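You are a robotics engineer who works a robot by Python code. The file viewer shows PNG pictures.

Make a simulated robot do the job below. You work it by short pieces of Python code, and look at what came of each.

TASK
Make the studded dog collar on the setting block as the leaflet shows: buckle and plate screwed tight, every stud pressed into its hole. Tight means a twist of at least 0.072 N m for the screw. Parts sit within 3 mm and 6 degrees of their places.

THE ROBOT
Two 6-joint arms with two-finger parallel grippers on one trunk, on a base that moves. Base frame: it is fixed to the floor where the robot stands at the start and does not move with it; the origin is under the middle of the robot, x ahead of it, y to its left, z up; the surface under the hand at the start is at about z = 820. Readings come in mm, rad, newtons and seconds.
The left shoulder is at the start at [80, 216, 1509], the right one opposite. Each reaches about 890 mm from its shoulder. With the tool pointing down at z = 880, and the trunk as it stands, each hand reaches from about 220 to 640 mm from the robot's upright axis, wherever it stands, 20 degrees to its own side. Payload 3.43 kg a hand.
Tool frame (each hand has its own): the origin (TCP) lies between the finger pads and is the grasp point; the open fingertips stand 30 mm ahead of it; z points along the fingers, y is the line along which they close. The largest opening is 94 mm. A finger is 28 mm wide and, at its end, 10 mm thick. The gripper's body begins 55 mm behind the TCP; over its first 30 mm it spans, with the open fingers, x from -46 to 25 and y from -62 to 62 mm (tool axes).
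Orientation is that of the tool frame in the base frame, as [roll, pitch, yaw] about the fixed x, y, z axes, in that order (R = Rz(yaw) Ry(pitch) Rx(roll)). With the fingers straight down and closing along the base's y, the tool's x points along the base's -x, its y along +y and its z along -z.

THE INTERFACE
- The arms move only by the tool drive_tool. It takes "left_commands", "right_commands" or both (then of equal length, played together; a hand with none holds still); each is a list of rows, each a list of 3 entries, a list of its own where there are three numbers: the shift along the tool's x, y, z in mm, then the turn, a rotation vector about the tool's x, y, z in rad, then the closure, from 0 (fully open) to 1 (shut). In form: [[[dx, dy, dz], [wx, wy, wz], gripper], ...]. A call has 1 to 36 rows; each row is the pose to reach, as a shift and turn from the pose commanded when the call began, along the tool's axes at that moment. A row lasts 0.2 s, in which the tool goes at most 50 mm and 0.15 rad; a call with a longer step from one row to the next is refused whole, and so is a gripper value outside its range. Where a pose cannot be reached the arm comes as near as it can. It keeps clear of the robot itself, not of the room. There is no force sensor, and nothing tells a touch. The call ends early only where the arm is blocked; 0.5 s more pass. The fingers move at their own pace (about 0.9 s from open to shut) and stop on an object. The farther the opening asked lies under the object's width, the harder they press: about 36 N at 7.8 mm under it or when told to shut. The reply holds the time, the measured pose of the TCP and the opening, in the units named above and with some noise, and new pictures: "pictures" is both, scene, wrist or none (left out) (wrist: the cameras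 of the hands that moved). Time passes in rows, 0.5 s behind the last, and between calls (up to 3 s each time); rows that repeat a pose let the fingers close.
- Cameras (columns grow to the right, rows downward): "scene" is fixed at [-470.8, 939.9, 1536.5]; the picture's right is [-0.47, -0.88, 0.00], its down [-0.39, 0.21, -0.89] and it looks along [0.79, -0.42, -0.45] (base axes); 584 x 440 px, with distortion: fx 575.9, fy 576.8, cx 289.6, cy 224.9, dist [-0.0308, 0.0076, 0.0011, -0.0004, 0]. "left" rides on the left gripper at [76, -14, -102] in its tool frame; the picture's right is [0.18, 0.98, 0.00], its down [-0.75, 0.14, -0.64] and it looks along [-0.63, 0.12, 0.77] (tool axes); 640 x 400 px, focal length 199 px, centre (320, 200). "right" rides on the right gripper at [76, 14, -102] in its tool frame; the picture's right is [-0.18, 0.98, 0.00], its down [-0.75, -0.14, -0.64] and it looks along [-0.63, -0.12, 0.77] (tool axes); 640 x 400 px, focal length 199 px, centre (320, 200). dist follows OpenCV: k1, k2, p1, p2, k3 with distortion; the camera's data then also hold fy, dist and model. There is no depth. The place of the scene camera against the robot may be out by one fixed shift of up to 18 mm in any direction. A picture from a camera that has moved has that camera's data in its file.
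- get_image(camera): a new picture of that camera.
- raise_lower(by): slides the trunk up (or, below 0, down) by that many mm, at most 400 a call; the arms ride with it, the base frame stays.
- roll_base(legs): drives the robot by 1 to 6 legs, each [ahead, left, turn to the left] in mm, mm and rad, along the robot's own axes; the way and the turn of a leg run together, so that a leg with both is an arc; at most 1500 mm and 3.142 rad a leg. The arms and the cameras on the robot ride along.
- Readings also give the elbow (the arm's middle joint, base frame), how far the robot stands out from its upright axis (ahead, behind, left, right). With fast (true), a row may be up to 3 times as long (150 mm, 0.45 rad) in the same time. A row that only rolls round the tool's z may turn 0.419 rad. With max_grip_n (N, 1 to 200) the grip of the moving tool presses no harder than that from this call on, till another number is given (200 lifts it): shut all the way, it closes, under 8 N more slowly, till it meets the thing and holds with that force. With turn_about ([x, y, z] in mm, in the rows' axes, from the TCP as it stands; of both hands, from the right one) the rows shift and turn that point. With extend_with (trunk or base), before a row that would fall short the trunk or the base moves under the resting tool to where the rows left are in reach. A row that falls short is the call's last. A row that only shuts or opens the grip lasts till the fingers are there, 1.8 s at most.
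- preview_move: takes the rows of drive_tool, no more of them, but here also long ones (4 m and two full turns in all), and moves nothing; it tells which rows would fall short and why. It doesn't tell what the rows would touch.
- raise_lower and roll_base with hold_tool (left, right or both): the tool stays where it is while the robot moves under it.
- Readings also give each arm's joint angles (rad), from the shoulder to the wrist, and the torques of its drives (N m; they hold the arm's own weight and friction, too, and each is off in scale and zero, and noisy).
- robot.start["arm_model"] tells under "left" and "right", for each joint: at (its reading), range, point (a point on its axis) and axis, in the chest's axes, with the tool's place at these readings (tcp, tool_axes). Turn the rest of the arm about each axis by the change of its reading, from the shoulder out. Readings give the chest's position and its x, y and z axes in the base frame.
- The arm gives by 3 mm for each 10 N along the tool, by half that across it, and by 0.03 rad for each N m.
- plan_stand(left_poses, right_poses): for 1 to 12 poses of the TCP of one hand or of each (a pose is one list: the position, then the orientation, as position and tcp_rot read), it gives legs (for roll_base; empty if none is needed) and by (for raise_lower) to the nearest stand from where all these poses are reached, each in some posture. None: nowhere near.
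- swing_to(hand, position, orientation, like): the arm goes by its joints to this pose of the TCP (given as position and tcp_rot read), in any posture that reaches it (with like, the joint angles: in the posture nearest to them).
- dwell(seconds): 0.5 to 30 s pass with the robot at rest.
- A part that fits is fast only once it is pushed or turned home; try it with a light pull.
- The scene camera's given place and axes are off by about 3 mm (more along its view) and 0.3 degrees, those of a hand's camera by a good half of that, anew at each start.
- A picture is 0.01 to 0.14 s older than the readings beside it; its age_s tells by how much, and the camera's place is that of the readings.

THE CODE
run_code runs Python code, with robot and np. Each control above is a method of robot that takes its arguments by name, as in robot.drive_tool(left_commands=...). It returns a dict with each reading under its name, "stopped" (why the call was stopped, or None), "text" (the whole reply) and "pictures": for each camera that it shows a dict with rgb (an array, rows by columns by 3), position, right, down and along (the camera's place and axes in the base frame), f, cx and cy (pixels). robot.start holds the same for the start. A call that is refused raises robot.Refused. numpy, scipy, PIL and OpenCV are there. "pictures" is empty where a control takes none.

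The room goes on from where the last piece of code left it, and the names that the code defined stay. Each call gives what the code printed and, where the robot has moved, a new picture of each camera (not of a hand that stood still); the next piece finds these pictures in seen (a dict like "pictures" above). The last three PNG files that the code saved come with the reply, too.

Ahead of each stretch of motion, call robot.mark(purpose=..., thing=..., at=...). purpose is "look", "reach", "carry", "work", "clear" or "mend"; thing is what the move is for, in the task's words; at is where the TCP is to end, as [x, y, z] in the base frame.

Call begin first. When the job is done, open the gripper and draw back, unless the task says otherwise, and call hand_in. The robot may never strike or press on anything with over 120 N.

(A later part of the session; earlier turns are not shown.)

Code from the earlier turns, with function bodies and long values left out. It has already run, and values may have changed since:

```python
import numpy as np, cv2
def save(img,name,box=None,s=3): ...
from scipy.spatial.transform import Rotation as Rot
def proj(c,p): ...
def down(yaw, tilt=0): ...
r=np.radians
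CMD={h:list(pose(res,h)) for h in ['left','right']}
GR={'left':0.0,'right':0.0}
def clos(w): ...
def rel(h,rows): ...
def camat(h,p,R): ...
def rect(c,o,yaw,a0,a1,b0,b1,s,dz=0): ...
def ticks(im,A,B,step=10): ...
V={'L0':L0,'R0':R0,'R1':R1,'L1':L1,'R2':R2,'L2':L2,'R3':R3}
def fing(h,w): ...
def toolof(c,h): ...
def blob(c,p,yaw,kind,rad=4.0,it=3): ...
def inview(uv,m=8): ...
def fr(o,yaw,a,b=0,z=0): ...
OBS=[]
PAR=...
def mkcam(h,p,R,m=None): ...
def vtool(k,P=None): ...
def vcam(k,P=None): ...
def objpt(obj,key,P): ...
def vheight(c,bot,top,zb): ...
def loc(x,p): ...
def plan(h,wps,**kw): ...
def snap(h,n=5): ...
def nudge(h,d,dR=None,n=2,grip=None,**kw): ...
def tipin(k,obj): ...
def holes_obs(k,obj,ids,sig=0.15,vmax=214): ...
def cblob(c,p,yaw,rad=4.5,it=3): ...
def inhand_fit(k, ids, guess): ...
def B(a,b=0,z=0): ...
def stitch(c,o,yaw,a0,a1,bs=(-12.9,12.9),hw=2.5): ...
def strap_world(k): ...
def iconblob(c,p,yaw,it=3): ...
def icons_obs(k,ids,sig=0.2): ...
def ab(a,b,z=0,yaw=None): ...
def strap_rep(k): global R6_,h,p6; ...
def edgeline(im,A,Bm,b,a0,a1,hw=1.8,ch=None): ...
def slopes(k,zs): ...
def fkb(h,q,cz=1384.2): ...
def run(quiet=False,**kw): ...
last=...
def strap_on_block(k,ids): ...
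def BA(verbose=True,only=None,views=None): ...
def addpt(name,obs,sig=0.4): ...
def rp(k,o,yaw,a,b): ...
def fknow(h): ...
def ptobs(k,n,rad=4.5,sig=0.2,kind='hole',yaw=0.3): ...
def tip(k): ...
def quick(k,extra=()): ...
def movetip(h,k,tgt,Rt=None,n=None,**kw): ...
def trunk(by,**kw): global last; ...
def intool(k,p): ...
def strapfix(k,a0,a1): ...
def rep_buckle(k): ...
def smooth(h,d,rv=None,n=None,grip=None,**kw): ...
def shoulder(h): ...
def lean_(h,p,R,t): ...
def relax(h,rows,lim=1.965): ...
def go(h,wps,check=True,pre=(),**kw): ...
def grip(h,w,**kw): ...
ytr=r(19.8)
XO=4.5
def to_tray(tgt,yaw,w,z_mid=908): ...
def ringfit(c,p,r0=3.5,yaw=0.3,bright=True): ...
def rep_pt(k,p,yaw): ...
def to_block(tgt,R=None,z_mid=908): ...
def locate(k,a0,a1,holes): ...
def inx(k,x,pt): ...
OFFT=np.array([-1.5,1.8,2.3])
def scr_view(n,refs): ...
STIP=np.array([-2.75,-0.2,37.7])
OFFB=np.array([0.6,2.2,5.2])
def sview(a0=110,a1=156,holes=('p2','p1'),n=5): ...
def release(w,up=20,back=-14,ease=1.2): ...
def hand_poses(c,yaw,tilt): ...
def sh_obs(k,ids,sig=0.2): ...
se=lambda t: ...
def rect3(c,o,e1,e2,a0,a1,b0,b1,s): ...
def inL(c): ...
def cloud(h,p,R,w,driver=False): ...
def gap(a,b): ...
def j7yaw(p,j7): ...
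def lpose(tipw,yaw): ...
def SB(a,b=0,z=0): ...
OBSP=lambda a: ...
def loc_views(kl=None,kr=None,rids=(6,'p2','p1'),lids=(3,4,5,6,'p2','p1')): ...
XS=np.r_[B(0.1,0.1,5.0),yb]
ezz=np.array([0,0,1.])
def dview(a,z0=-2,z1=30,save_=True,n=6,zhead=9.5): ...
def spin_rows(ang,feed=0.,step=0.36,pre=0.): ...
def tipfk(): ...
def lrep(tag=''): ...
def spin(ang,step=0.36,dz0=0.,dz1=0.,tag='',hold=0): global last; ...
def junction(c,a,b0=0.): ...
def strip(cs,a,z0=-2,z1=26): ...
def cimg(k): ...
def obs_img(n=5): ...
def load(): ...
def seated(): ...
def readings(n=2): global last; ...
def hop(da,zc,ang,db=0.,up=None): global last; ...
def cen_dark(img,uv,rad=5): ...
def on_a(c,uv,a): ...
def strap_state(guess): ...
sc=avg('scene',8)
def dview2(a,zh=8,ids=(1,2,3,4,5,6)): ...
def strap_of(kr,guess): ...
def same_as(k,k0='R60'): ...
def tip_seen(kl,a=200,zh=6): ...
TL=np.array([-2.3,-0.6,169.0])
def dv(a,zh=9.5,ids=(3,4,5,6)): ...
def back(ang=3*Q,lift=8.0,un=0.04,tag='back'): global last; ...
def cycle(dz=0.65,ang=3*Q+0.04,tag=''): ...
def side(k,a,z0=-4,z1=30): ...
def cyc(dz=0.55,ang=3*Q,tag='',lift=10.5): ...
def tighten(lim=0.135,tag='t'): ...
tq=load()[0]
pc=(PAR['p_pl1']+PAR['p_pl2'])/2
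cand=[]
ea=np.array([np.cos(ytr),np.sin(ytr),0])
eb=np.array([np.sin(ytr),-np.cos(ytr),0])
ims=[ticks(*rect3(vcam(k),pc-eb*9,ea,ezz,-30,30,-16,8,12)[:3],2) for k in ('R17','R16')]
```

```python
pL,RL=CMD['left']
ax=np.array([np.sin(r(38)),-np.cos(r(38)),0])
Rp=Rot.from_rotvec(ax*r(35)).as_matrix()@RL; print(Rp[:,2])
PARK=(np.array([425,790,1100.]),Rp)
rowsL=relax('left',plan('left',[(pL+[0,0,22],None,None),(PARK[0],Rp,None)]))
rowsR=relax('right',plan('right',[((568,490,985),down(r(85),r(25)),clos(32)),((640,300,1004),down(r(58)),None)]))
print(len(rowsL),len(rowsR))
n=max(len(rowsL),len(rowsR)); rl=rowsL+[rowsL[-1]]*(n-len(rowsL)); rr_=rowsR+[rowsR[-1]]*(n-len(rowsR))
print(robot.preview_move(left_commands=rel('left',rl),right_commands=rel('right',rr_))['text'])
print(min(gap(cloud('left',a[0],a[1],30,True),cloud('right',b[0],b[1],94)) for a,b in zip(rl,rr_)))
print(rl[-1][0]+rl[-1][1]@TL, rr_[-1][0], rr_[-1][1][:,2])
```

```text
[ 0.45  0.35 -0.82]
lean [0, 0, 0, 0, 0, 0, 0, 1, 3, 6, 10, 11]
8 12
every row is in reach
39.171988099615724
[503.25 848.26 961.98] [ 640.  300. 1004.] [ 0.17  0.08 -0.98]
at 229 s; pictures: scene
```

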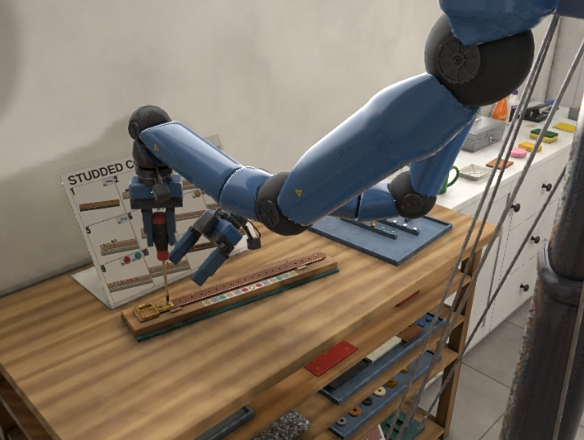

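```python
print([np.round(loc(XS,p+R@TL),0).tolist() for p,R,g in rowsL])
XO_=0.0
tgt=pc+[0,0,8+30]-OFFT
robot.mark(purpose='reach',thing='plate',at=[float(x) for x in pc+[0,0,28]])
run(left=rl,right=rr_)
trunk(-96)
go('right',[(tgt+[-25,40,30],down(ytr+r(8)),None),(tgt,down(ytr),None)])
k=snap('right'); ptobs(k,'pl1',4.5,0.2); ptobs(k,'pl2',4.5,0.2); quick(k)
XP=np.r_[pc,ytr]; print(inx(k,XP,[0,0,30]),inx(k,XP,[10,0,30]))
save(V[k]['rgb'],'a.png',s=2)
```

```text
[[184.0, -0.0, 16.0], [199.0, -1.0, 32.0], [230.0, -3.0, 44.0], [262.0, -6.0, 58.0], [294.0, -9.0, 74.0], [325.0, -12.0, 92.0], [348.0, -16.0, 106.0], [356.0, -17.0, 111.0]]
left fk [ 425.75  789.48 1100.69] -cmd [ 0.75 -0.52  0.69] read-fk [ 1.55 -0.88 -0.69] rot [-0.04  0.07 -0.04] dq [-2.   2.4  0.  -0.6 -1.1 -3.2  0.9] open 29.6 tq [-1.48, 10.05, 0.34, 5.85, -0.05, 0.53, -0.02] cz 1425.9 t 232.1
right fk [ 639.32  301.1  1006.95] -cmd [-0.68  1.1   2.95] read-fk [ 0.18 -1.4  -1.75] rot [ 0.72  0.04 -0.17] dq [ 2.7  0.6  0.   8.8 12.1 -4.5  7.1] open 32.0 tq [-0.96, 14.53, 1.92, 7.15, -0.12, 0.39, -0.07] cz 1425.9 t 232.1
chest [95.6, 236.1, 1328.5] expected 1329.2 None
left fk-cmd [ 1.67 -1.16  1.54] read-cmd [ 1.6 -0.1  0.7]
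right fk-cmd [-0.51  0.76  2.94] read-cmd [-1.5  1.2  1.6]
lean [0, 1, 2, 2, 2, 1, 0, 0, 0]
right fk [830.94  73.8  873.77] -cmd [-1.23  1.11  1.03] read-fk [ 0.66 -0.4  -0.67] rot [0.3  0.08 0.02] dq [ 0.1 -2.5  0.   7.5  5.3 -6.9  0.9] open 32.0 tq [-0.35, 25.0, 1.69, 7.2, -0.18, 0.25, -0.13] cz 1328.5 t 236.0
R78 tool by camera [831.21  74.36 874.18] off cmd [-0.96  1.67  1.44] rot off [ 0.23 -0.02 -0.09]
[-0.01  0.61  6.62] [-10.01   0.59   6.6 ]
at 236 s; pictures: scene, right, left, a.png
```

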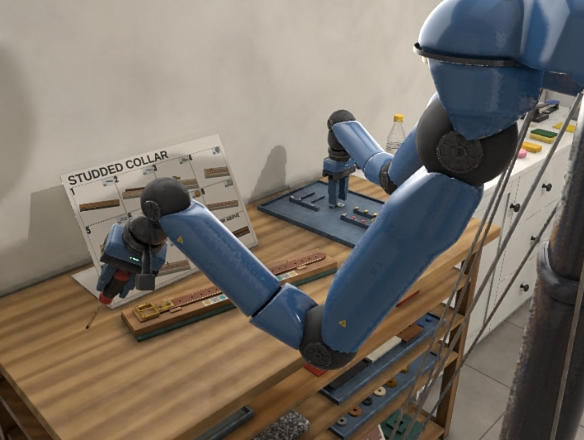

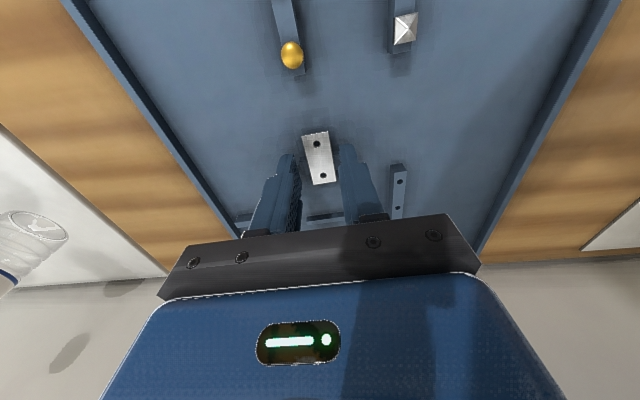

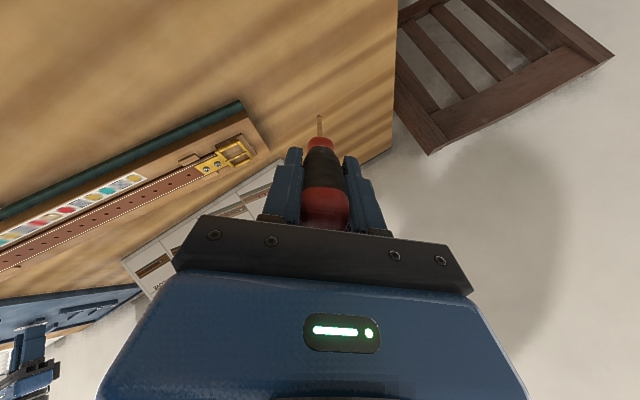

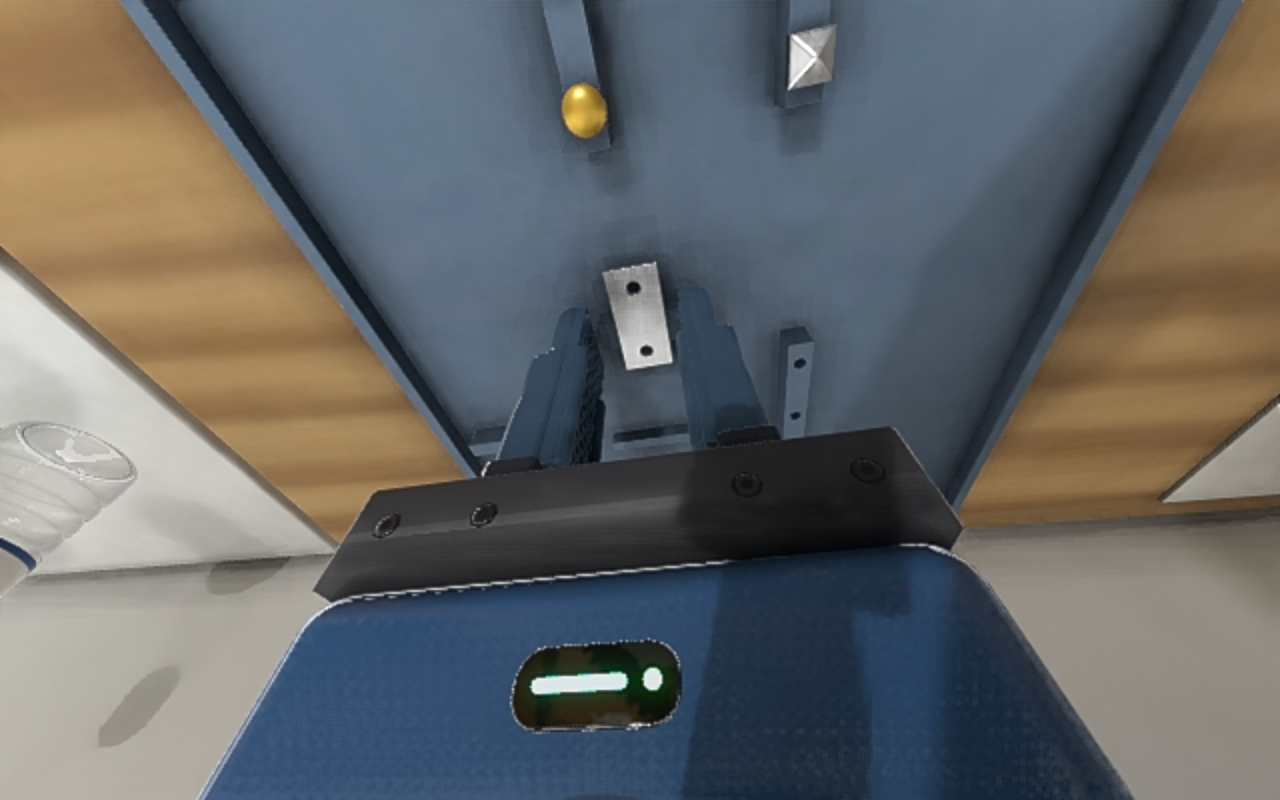

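```python
movetip('right',k,fr(pc,ytr,0,0,-1.9),down(ytr),n=3)
k=snap('right'); ptobs(k,'pl1',4.5,0.2); ptobs(k,'pl2',4.5,0.2); quick(k)
print(inx(k,XP,[0,0,30]),inx(k,XP,[14,10,30]),inx(k,XP,[-14,-10,30]), PAR['v_'+k][:3])
save(V[k]['rgb'][100:230,250:390],'a.png',s=6)
```

```text
right fk [830.77  73.43 865.07] -cmd [-1.22  0.04  0.85] read-fk [-0.67 -0.23 -0.47] rot [ 0.4  -0.04 -0.17] dq [ 2.9 -3.5  0.   8.6  7.3 -5.1  1.7] open 32.0 tq [-0.73, 24.16, 1.66, 7.0, -0.09, 0.29, -0.05] cz 1328.5 t 236.9
R79 tool by camera [830.1   74.16 864.48] off cmd [-1.88  0.78  0.25] rot off [ 0.27  0.01 -0.09]
[-0.35 -0.07 -2.64] [-14.35 -10.07  -2.63] [13.65  9.93 -2.65] [ 0.23  0.25 -0.07]
at 237 s; pictures: scene, right, a.png
```

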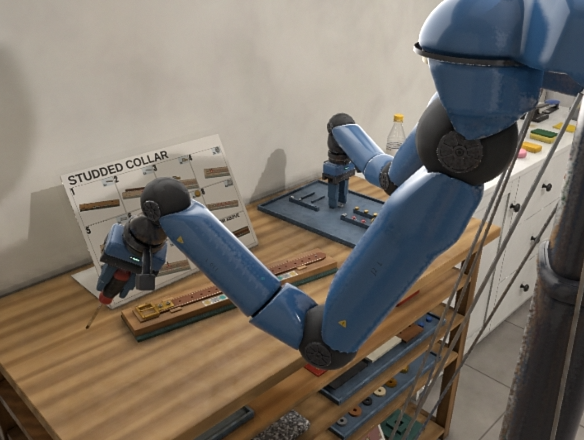

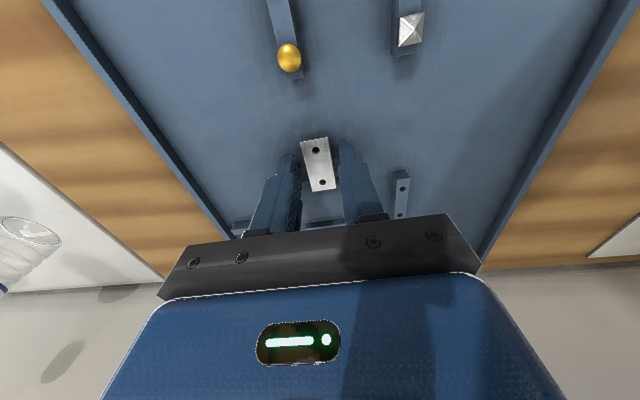

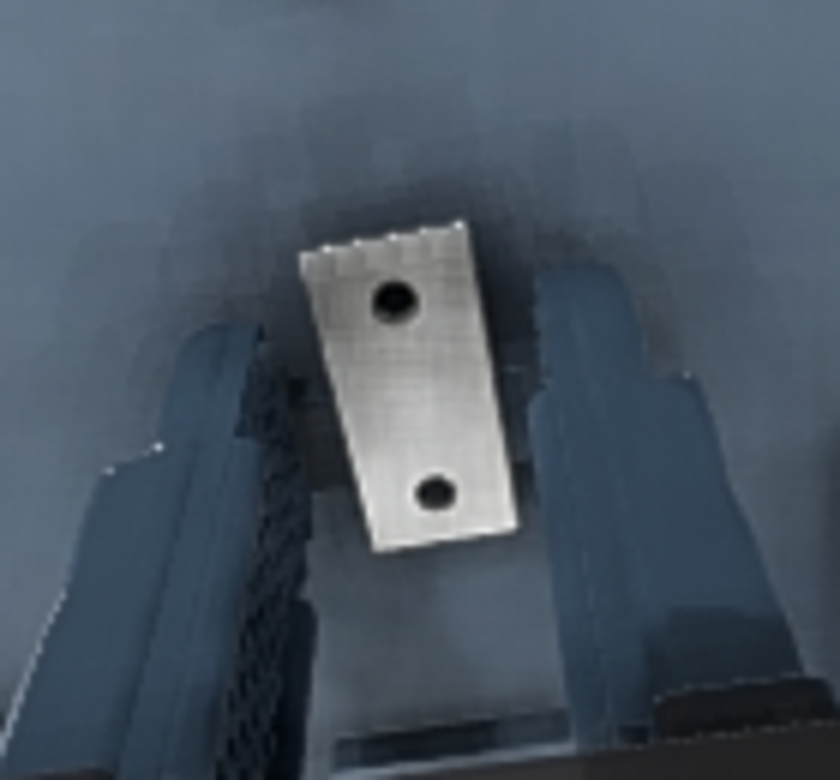

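```python
grip('right',0,max_grip_n=20)
robot.mark(purpose='carry',thing='plate',at=[float(x) for x in SB(143.4,0,30)])
smooth('right',[0,0,24],n=3)
k=snap('right'); save(V[k]['rgb'][100:230,250:390],'a.png',s=6)
```

```text
right fk [830.48  73.93 864.44] -cmd [-1.5   0.55  0.21] read-fk [-0.08 -0.63 -0.04] rot [ 0.25  0.09 -0.21] dq [ 0.9 -3.5  0.   6.6  4.3 -5.1  3.7] open 19.5 tq [-1.29, 24.44, 1.21, 7.04, -0.11, 0.27, -0.01] cz 1328.5 t 238.0
right fk [830.17  74.35 889.79] -cmd [-1.81  0.97  1.57] read-fk [ 1.23 -1.05 -2.39] rot [ 0.35 -0.04 -0.17] dq [ 0.9 -4.9  0.  13.3  6.4 -8.4  3.9] open 19.9 tq [-0.16, 25.06, 1.96, 7.05, -0.05, 0.1, -0.08] cz 1328.5 t 239.0
R80 tool by camera [828.88  75.89 888.89] off cmd [-3.1   2.51  0.67] rot off [ 0.21  0.14 -0.14]
at 239 s; pictures: scene, right, a.png
```

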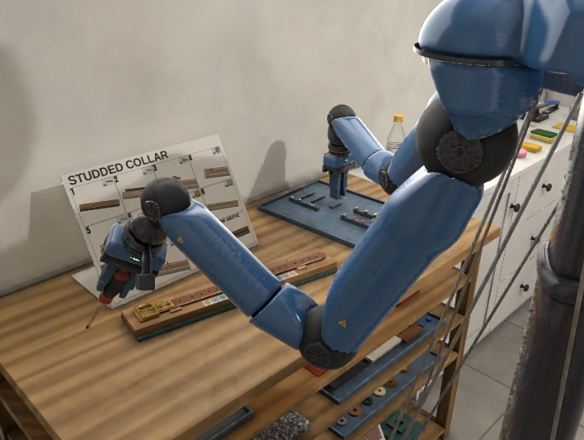

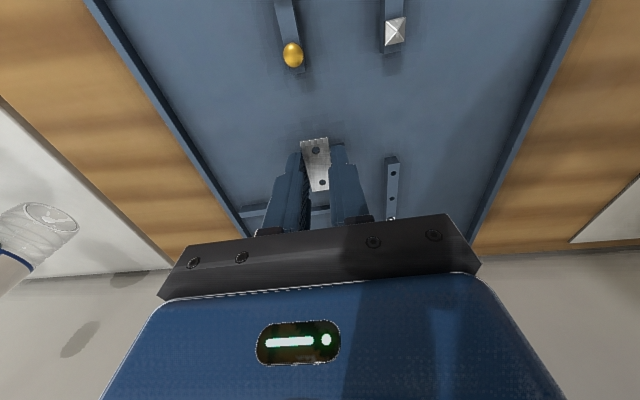

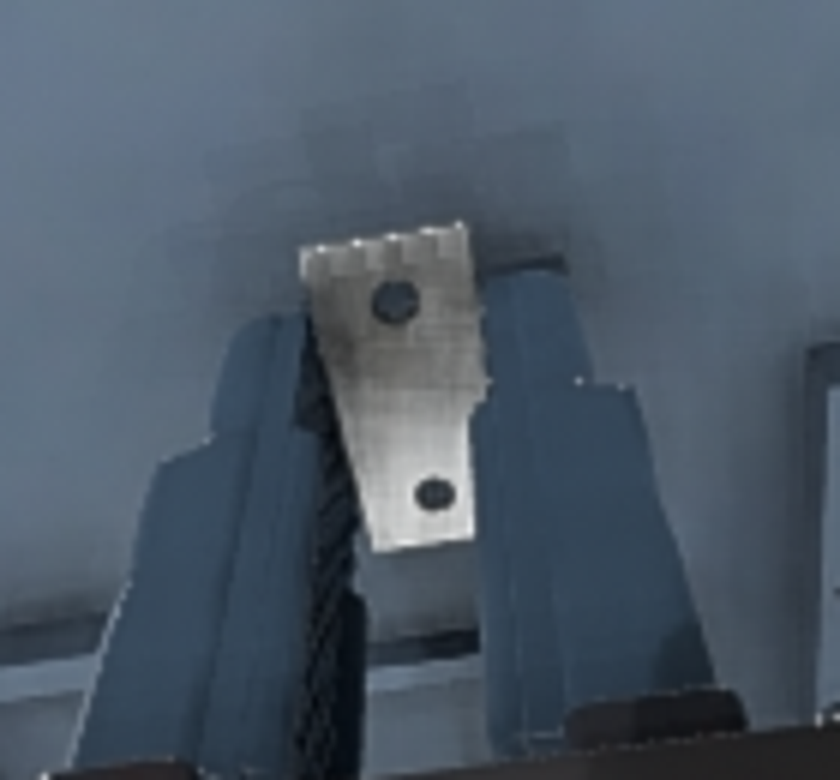

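```python
PH=[intool('R79',PAR['p_pl2']),intool('R79',PAR['p_pl1'])]; print(PH)
tgt=SB(143.4-0.4,0,30+6)-OFFB
go('right',to_block(tgt))
k=snap('right'); save(V[k]['rgb'],'a.png',s=2)
x=locate(k,50,112,(4,5,6)); print([inx(k,x,p) for p in PH], inx(k,x,[0,0,30]))
```

```text
[array([13.64, -0.03, 27.31]), array([-14.35,  -0.1 ,  27.4 ])]
lean [0, 0, 2, 5, 8, 9, 10, 10, 11, 10, 10, 9, 8, 5, 2, 0, 0, 0]
right fk [536.63 637.05 884.89] -cmd [-1.77  0.59  3.47] read-fk [ 0.37 -0.05 -0.99] rot [ 0.42 -0.08 -0.29] dq [-2.6 -4.4  0.  18.6  1.9 -7.   8.2] open 19.9 tq [-0.11, 25.33, 1.94, 7.48, -0.03, 0.35, -0.02] cz 1328.5 t 243.1
R81 tool by camera [537.67 636.38 885.53] off cmd [-0.73 -0.09  4.11] rot off [ 0.37 -0.21 -0.31]
R81 strap z 850.75 yaw 95.10 hole resid [[-0.03, 0.03], [0.04, 0.04], [-0.01, 0.12]]
[array([128.96,  -2.73,   7.38]), array([156.95,  -2.55,   7.46])] [142.62  -2.7    4.78]
at 243 s; pictures: scene, right, a.png
```

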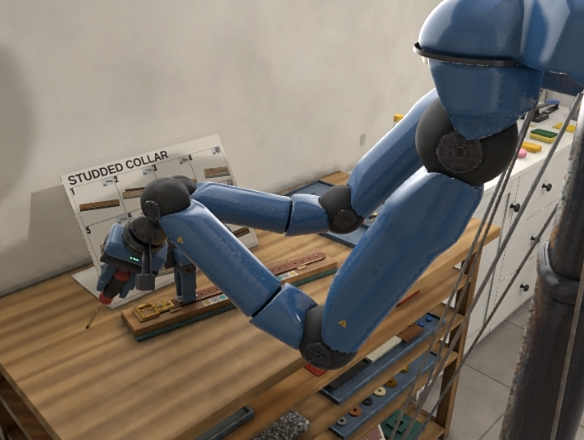

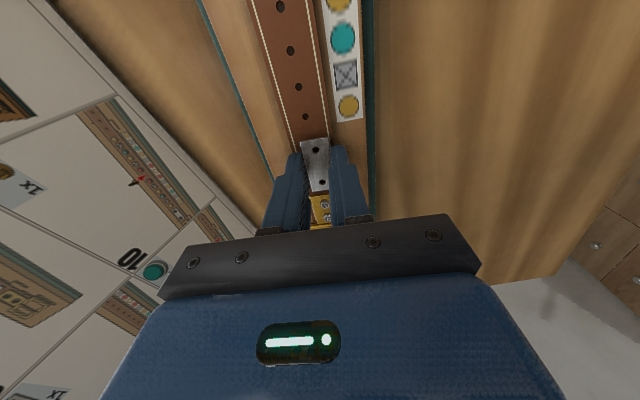

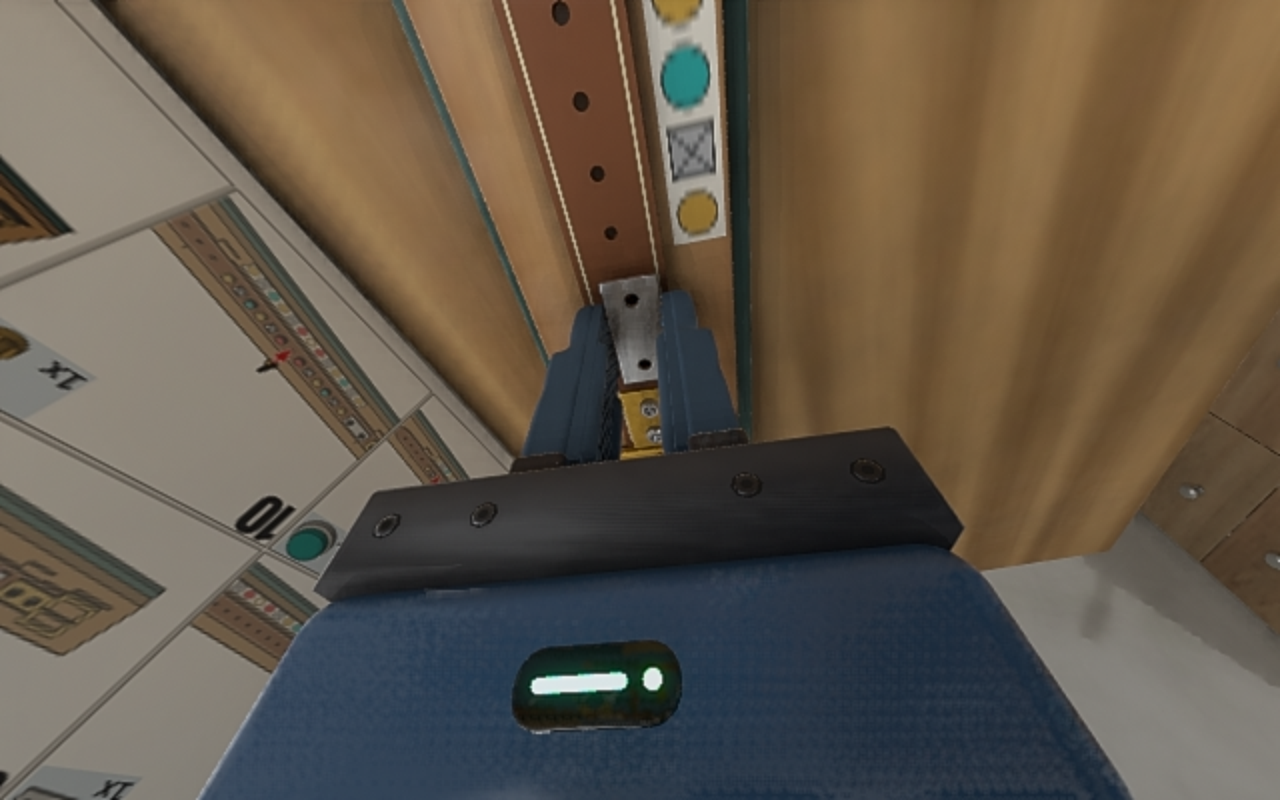

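```python
smooth('right',ab(0.45,2.64,-3.2),[0,0,r(0.37)],n=3)
k=snap('right'); x=locate(k,50,112,(4,5,6)); print([inx(k,x,p) for p in PH], inx(k,x,[0,0,30]))
```

```text
right fk [540.59 638.91 882.59] -cmd [-0.4   1.76  4.38] read-fk [-0.29 -0.21 -2.39] rot [ 0.53 -0.13 -0.26] dq [-1.3 -0.2  0.  14.1  1.9 -4.6  6.3] open 19.9 tq [-0.88, 25.86, 1.54, 7.7, -0.12, 0.23, -0.04] cz 1328.5 t 244.0
R82 tool by camera [540.07 638.06 881.44] off cmd [-0.91  0.92  3.22] rot off [ 0.39 -0.13 -0.19]
R82 strap z 849.70 yaw 95.17 hole resid [[-0.05, -0.08], [-0.02, -0.05], [0.08, 0.08]]
[array([130.18,   1.02,   4.33]), array([158.17,   1.  ,   4.42])] [143.84   0.95   1.73]
at 244 s; pictures: scene, right
```

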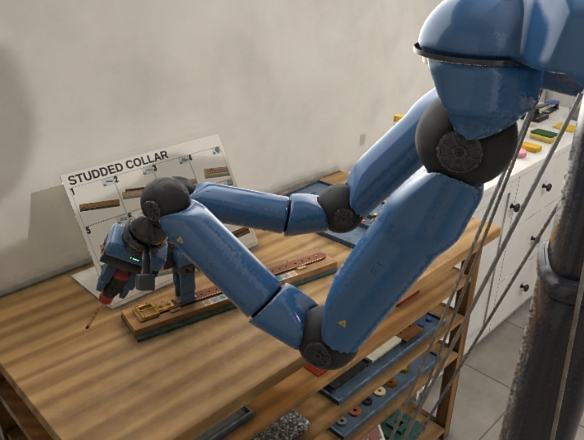

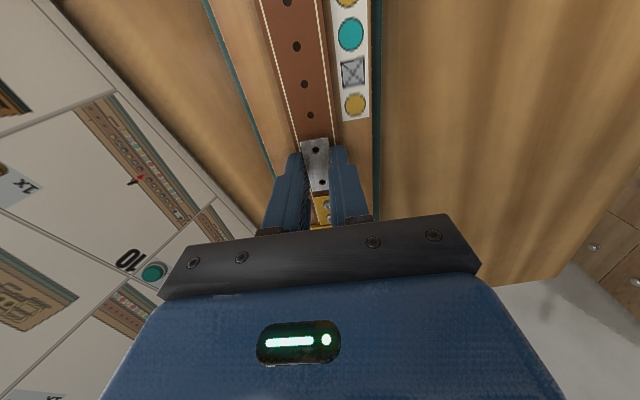

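```python
smooth('right',ab(-0.6,-0.75,-1.2),n=2)
k=snap('right'); x=locate(k,50,112,(4,5,6)); print([inx(k,x,p) for p in PH], inx(k,x,[0,0,30]))
```

```text
right fk [540.12 637.92 881.63] -cmd [-0.17  1.43  4.62] read-fk [ 0.18 -0.22 -1.23] rot [ 0.53 -0.13 -0.26] dq [-0.7 -0.8  0.  15.9  1.9 -5.8  5.7] open 19.9 tq [-0.42, 25.21, 1.21, 7.27, -0.12, 0.05, -0.11] cz 1328.5 t 244.6
R83 tool by camera [539.17 637.28 881.85] off cmd [-1.12  0.79  4.84] rot off [ 0.39 -0.22 -0.14]
R83 strap z 850.60 yaw 95.17 hole resid [[-0.08, 0.0], [0.06, 0.02], [0.02, 0.05]]
[array([129.47,   0.54,   3.86]), array([157.45,   0.5 ,   3.94])] [143.12   0.47   1.26]
at 245 s; pictures: scene
```

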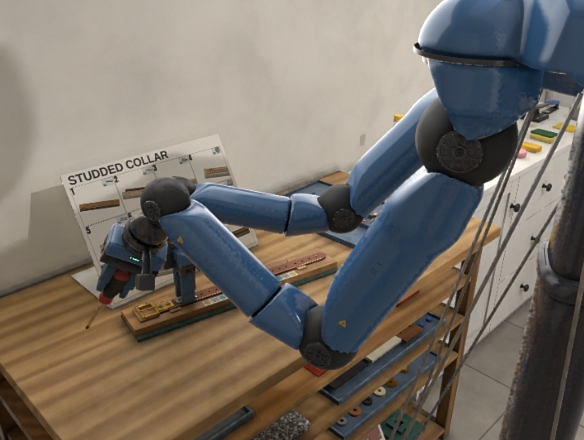

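```python
smooth('right',ab(0,-0.45,-1.9),n=2)
k=snap('right'); x=locate(k,50,112,(4,5,6)); print([inx(k,x,p) for p in PH], inx(k,x,[0,0,30]))
save(ticks(*rect(vcam(k),fr(x[:3],x[3],0,0,2),x[3],100,195,-22,22,12)[:3],4)*1.3,'a.png',s=1)
```

```text
right fk [539.7  637.01 880.6 ] -cmd [-0.15  0.57  5.48] read-fk [-1.   -1.31 -1.5 ] rot [ 0.47 -0.1  -0.26] dq [  0.   -2.5   0.   21.6   1.9 -10.8   5. ] open 19.9 tq [-0.59, 25.69, 1.9, 7.32, -0.09, 0.18, -0.07] cz 1328.5 t 245.1
R84 tool by camera [540.99 636.42 879.23] off cmd [ 1.14 -0.02  4.11] rot off [ 0.3  -0.19 -0.11]
R84 strap z 849.44 yaw 95.20 hole resid [[-0.01, 0.02], [0.04, -0.01], [-0.03, 0.05]]
[array([128.6 ,   0.05,   2.4 ]), array([156.58,   0.01,   2.45])] [142.25  -0.03  -0.22]
at 245 s; pictures: scene, a.png
```

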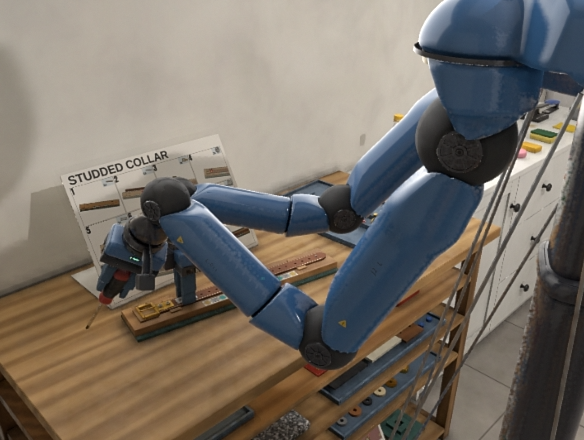

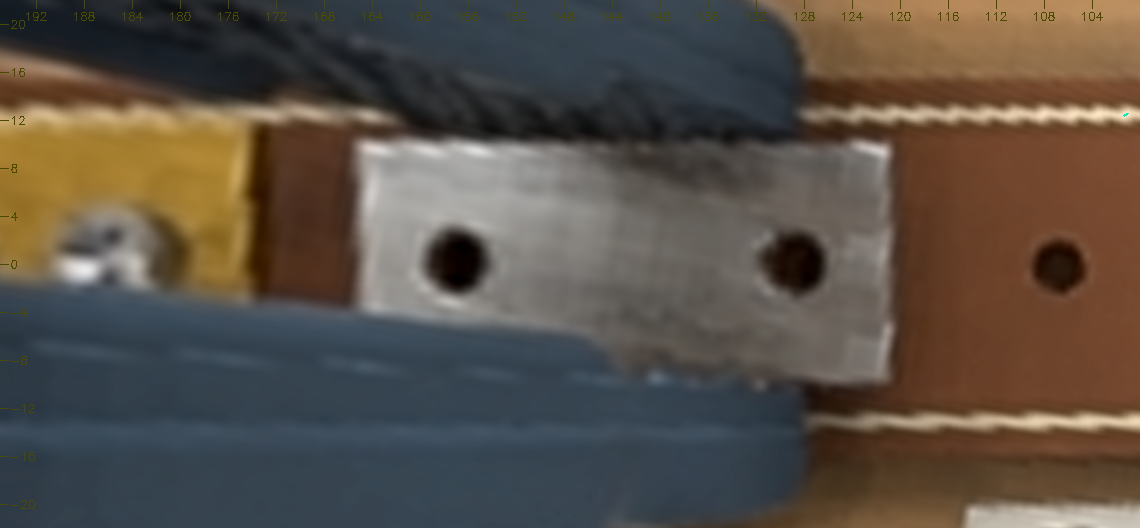

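```python
smooth('right',ab(0.9,0,0.1),n=1)
k=snap('right'); x=locate(k,50,112,(4,5,6)); print([inx(k,x,p) for p in PH], inx(k,x,[0,0,30]))
save((ticks(*rect(vcam(k),fr(x[:3],x[3],0,0,2),x[3],100,195,-22,22,12)[:3],4)*1.3).clip(0,255),'a.png',s=1)
```

```text
right fk [539.73 637.45 880.43] -cmd [-0.04  0.11  5.22] read-fk [ 1.17 -0.25 -0.43] rot [ 0.37 -0.18 -0.23] dq [ -0.2  -3.2   0.   22.   -0.1 -11.5   4.2] open 19.9 tq [-1.16, 25.25, 1.58, 7.27, -0.03, 0.33, -0.07] cz 1328.5 t 245.6
R85 tool by camera [539.69 638.22 879.53] off cmd [-0.07  0.88  4.31] rot off [ 0.3  -0.13 -0.2 ]
R85 strap z 849.80 yaw 95.15 hole resid [[0.0, 0.02], [-0.05, -0.02], [0.04, 0.04]]
[array([129.08,  -0.49,   2.35]), array([157.07,  -0.51,   2.4 ])] [142.73  -0.56  -0.27]
at 246 s; pictures: scene, a.png
```

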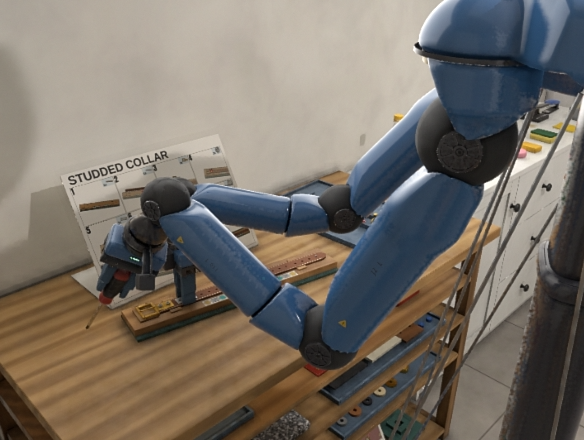

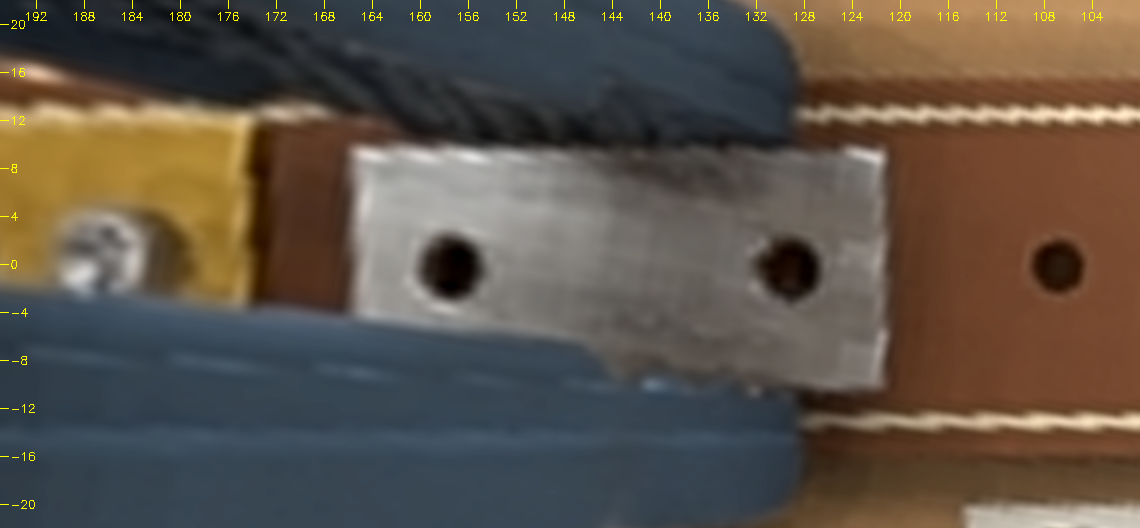

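```python
robot.mark(purpose='clear',thing='plate',at=[float(x) for x in CMD['right'][0]+ab(-14,0,20)])
release(27,ease=0.3)
k=snap('right'); x=locate(k,40,105,(3,4,5,6)); c=vcam(k)
for a in (129.4,157.4): print(loc(x,blob(c,fr(x[:3],x[3],a,0,2),x[3],'hole',4.5)[1]))
save((ticks(*rect(vcam(k),fr(x[:3],x[3],0,0,2),x[3],100,195,-22,22,12)[:3],4)*1.3).clip(0,255),'a.png',s=1)
print(PAR['p_sc1'],PAR['p_sc2'],PAR['p_rh1'],PAR['p_rk'],PAR['p_rkt'],sc if not isinstance(sc,dict) else 'sc overwritten', STIP, XO if 'XO' in globals() else None)
```

```text
right fk [539.14 624.33 899.99] -cmd [-1.89  0.93  4.47] read-fk [ 1.86 -1.53 -0.79] rot [ 0.42 -0.08 -0.14] dq [-3.2 -2.1  0.  17.9  1.9 -8.5  6.2] open 26.4 tq [-0.65, 26.08, 1.86, 7.39, -0.11, 0.16, -0.1] cz 1328.5 t 247.5
R86 tool by camera [539.51 624.99 899.15] off cmd [-1.52  1.59  3.64] rot off [ 0.4  -0.13 -0.14]
R86 strap z 849.39 yaw 95.13 hole resid [[-0.02, 0.07], [-0.02, -0.03], [0.0, -0.07], [0.04, 0.01]]
[129.56  -0.38   2.  ]
[157.58  -0.3    2.  ]
[838.3  143.53 843.31] [866.64 153.73 843.36] [837.19 143.55 842.69] [827.19 145.03 827.47] [827.21 145.13 839.81] sc overwritten [-2.75 -0.2  37.7 ] 4.5
at 248 s; pictures: scene, right, a.png
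```

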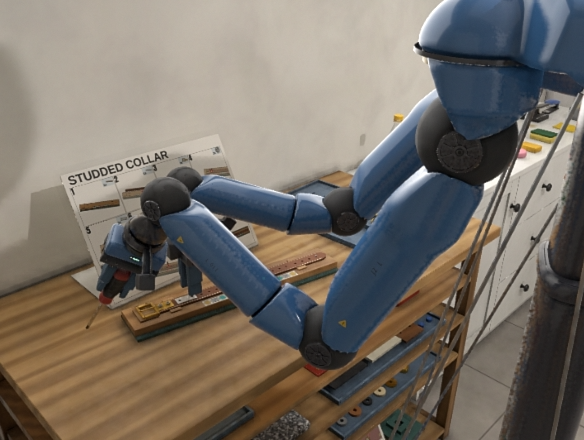

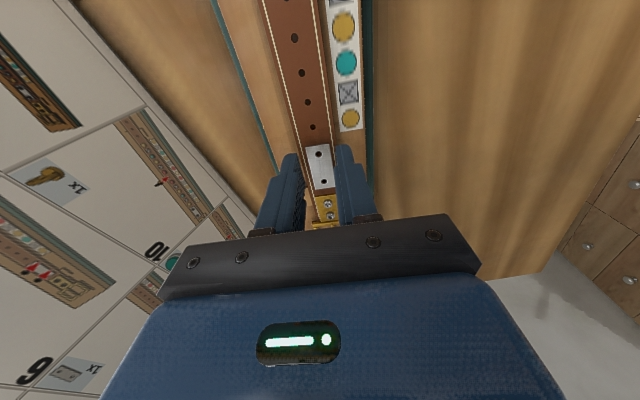

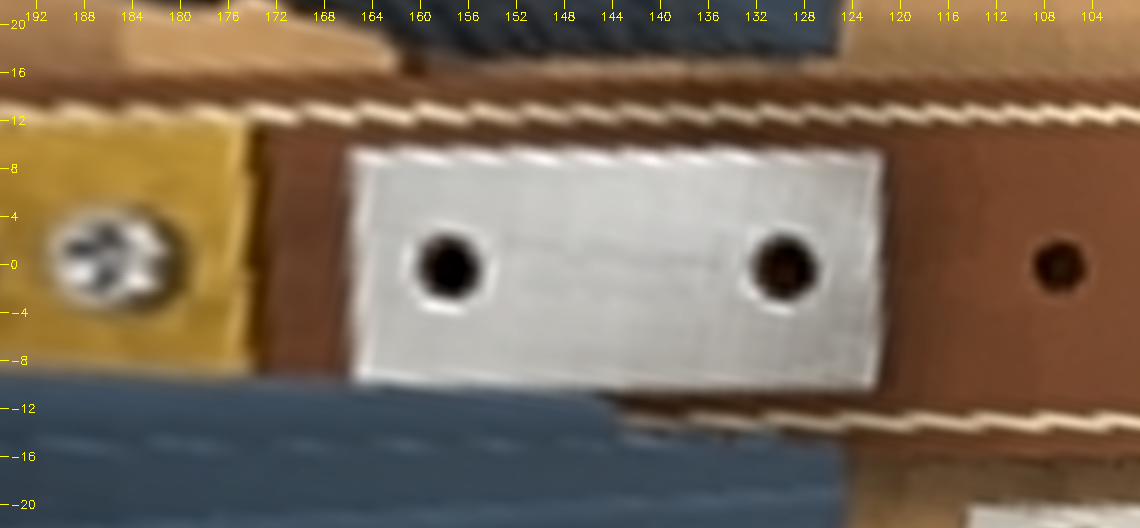

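```python
OBS[:]=[o for o in OBS if not (o[1]=='pt' and o[2]=='rh1')]
PAR['p_rh1']=np.r_[PAR['p_sc1'][:2],839.7]; PAR['p_rh2']=np.r_[PAR['p_sc2'][:2],839.7]
dsc=PAR['p_sc2']-PAR['p_sc1']; dsc[2]=0
sc=PAR['p_sc2']+dsc
tgt=fr(sc,ytr,-XO,0,10+30)-OFFT
robot.mark(purpose='reach',thing='plate screw',at=[float(x) for x in fr(sc,ytr,-XO,0,27)])
go('right',to_tray(tgt,ytr,20))
def screw_view(refs=('rh1','rh2')):
    k=snap('right')
    for nm in refs: ptobs(k,nm,3.6,0.2)
    quick(k); uv,q,rr=ringfit(vcam(k),sc); X=np.r_[q,ytr]
    print('screw',q,'r',rr,'off guess',loc(np.r_[sc,ytr],q),'tips',inx(k,X,[0,0,30]),'v',PAR['v_'+k][:3])
    save((ticks(*rect(vcam(k),q,ytr,-70,25,-16,16,12)[:3],4)*1.3).clip(0,255),'a.png',s=1); return k,q
k,q=screw_view()
```

```text
lean [0, 1, 3, 6, 8, 9, 10, 10, 11, 10, 10, 9, 8, 5, 2, 0, 0, 0]
right fk [889.55 159.68 883.57] -cmd [-2.69 -0.94  2.51] read-fk [ 1.15 -0.88 -2.07] rot [ 0.57  0.13 -0.21] dq [  4.9  -9.5   0.   25.4  10.2 -17.8   0.1] open 19.5 tq [-0.8, 27.14, 1.45, 7.99, -0.15, 0.29, -0.08] cz 1328.5 t 251.5
R87 tool by camera [889.35 159.81 883.28] off cmd [-2.89 -0.81  2.22] rot off [ 0.48  0.02 -0.16]
screw [894.94 163.69 843.36] r 3.199394828145766 off guess [-0.11  0.22  0.  ] tips [-6.72  1.64 10.07] v [-0.17 -0.18  0.14]
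at 251 s; pictures: scene, right, a.png
```

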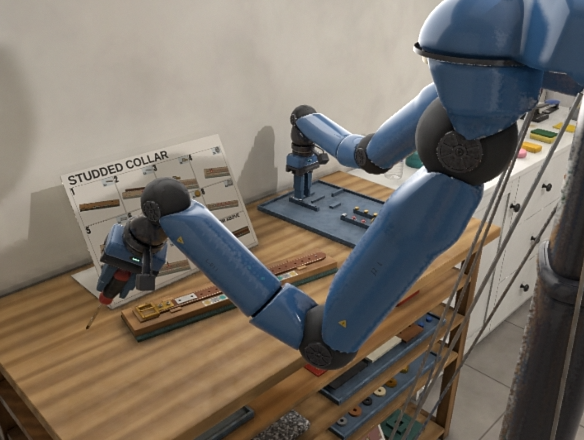

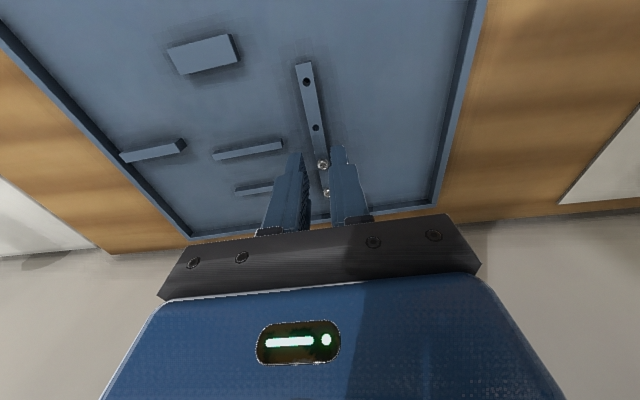

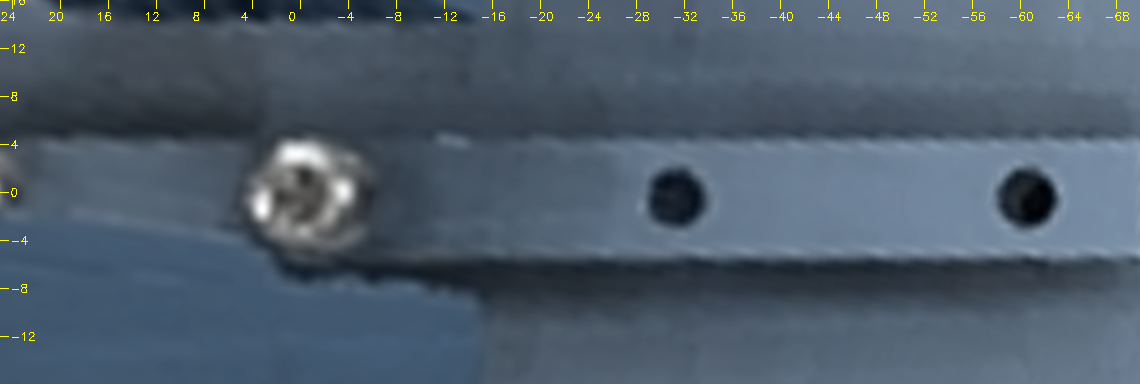

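```python
sc=q.copy()
movetip('right',k,fr(sc,ytr,-4.0,0,-3.0),down(ytr),n=3)
k,q=screw_view()
```

```text
right fk [893.25 163.55 870.23] -cmd [-0.99  0.22  2.24] read-fk [ 0.65 -1.25 -0.73] rot [ 0.59  0.19 -0.32] dq [  3.2  -2.2   0.   11.1  10.5 -11.7   3.1] open 19.5 tq [-0.89, 27.41, 1.63, 7.43, -0.07, 0.09, -0.07] cz 1328.5 t 252.4
R88 tool by camera [893.67 162.22 868.88] off cmd [-0.57 -1.11  0.89] rot off [ 0.51  0.19 -0.25]
screw [894.73 162.99 843.36] r 3.1838949062849684 off guess [-0.44  0.59  0.  ] tips [-1.5  -0.89 -3.91] v [-0.56  1.08  0.57]
at 252 s; pictures: scene, right, a.png
```

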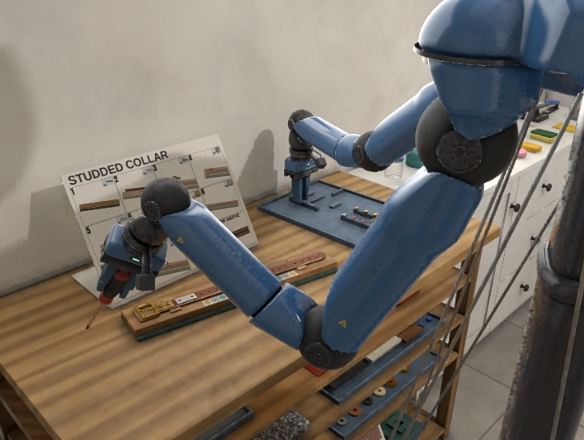

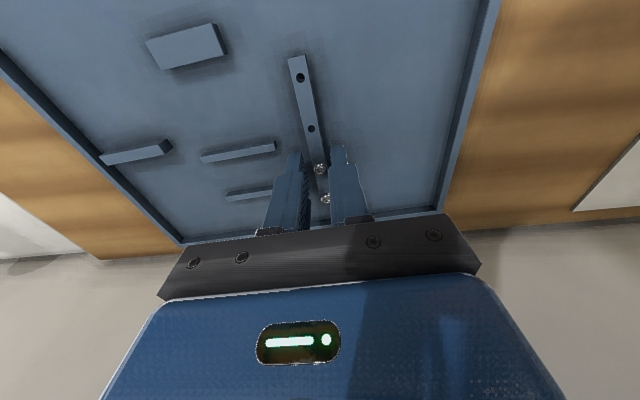

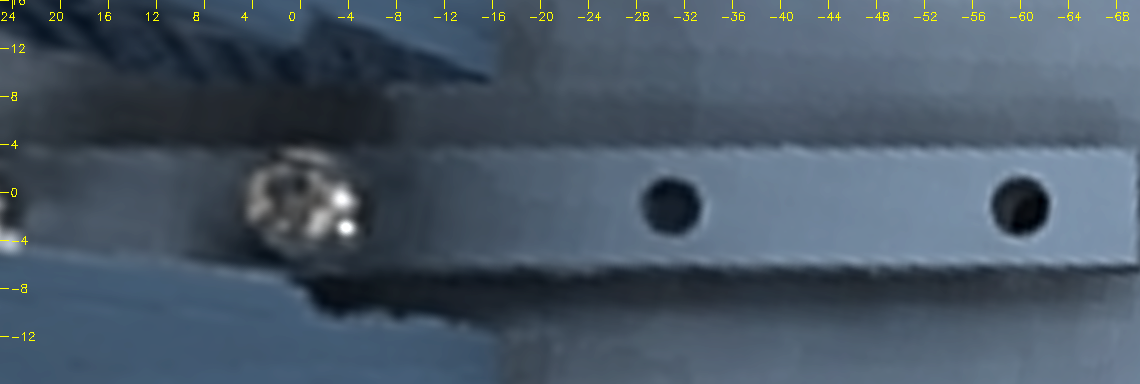

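```python
p0,R0_=CMD['right']; p1=p0+[0,0,0.9]
run(right=[(p1,R0_,GR['right']),(p1,R0_,clos(0))],max_grip_n=20)
k,q=screw_view(); kg=k
if last['right_opening']<9:
    robot.mark(purpose='carry',thing='plate screw',at=[float(x) for x in SB(155,0,35)])
    smooth('right',[0,0,22],n=3)
    k=snap('right'); save(V[k]['rgb'][130:200,285:355],'b.png',s=10)
```

```text
right fk [893.13 162.72 870.56] -cmd [-1.11 -0.6   1.66] read-fk [ 0.37 -0.62 -1.16] rot [ 0.39 -0.22 -0.22] dq [ 3.2 -9.   0.  21.9  6.5 -8.7  1.1] open 10.0 tq [-1.07, 28.7, 1.96, 7.45, -0.08, 0.23, -0.02] cz 1328.5 t 253.7
R89 tool by camera [891.79 164.05 868.48] off cmd [-2.44  0.72 -0.41] rot off [ 0.24 -0.23 -0.16]
screw [893.98 165.51 843.36] r 4.223268292431703 off guess [-0.29 -2.03  0.  ] tips [-2.04  1.62 -4.02] v [ 0.69 -0.63  0.86]
at 254 s; pictures: scene, right, a.png
```

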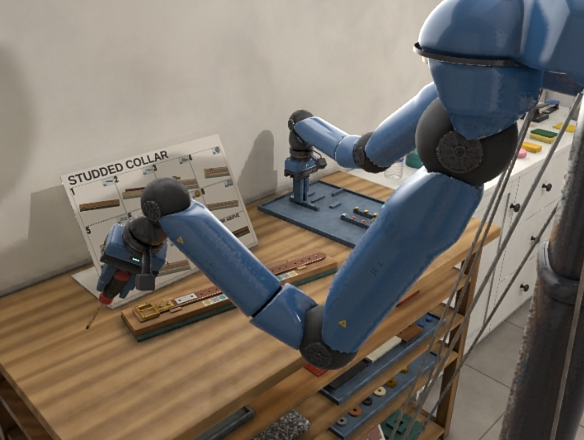

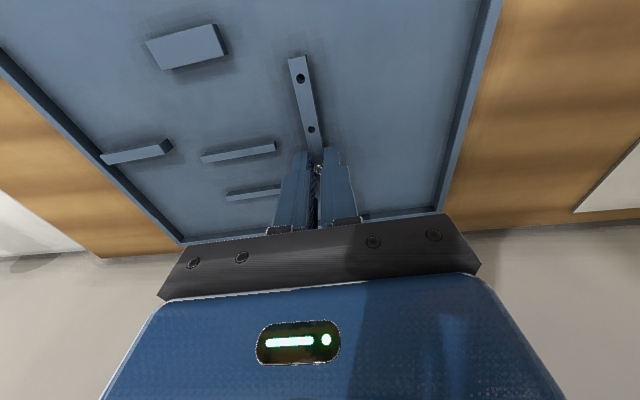

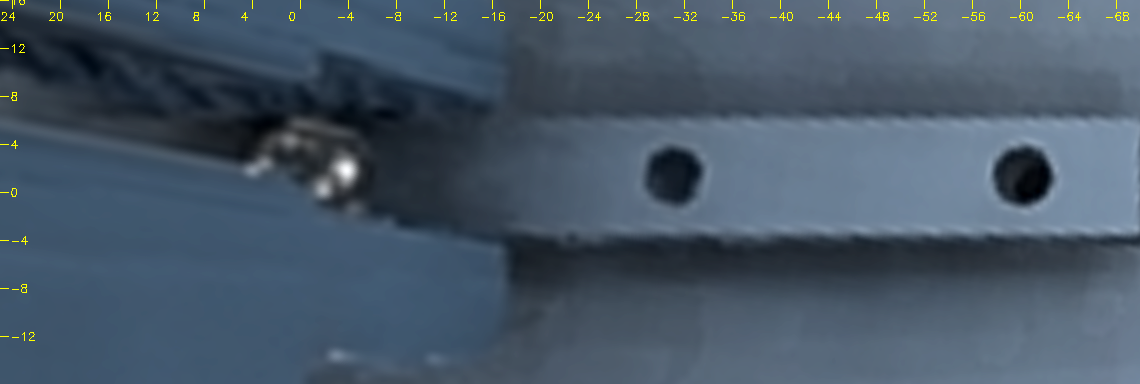

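```python
robot.mark(purpose='mend',thing='plate screw',at=[float(x) for x in CMD['right'][0]+[0,0,1.2]])
p0,R0_=CMD['right']; p1=p0+[0,0,1.2]
run(right=[(p0,R0_,clos(16)),(p1,R0_,clos(16))])
k,q=screw_view(); print(inx(k,np.r_[sc,ytr],[0,0,30]))
```

```text
right fk [892.66 163.89 870.55] -cmd [-1.58  0.56  0.46] read-fk [ 0.04  0.41 -0.75] rot [ 0.38 -0.11 -0.22] dq [ 1.2 -8.8  0.  17.7  6.5 -6.8  3.2] open 15.8 tq [-0.79, 28.08, 1.97, 6.99, -0.02, 0.09, -0.08] cz 1328.5 t 255.0
R90 tool by camera [892.63 163.57 870.14] off cmd [-1.6   0.24  0.04] rot off [ 0.32 -0.26 -0.11]
screw [894.62 163.51 843.36] r 3.438046067653615 off guess [-0.37  0.06  0.  ] tips [-1.62 -1.28 -2.95] v [-0.12  0.68  0.27]
[-1.99 -1.22 -2.95]
at 255 s; pictures: scene, right, a.png
```

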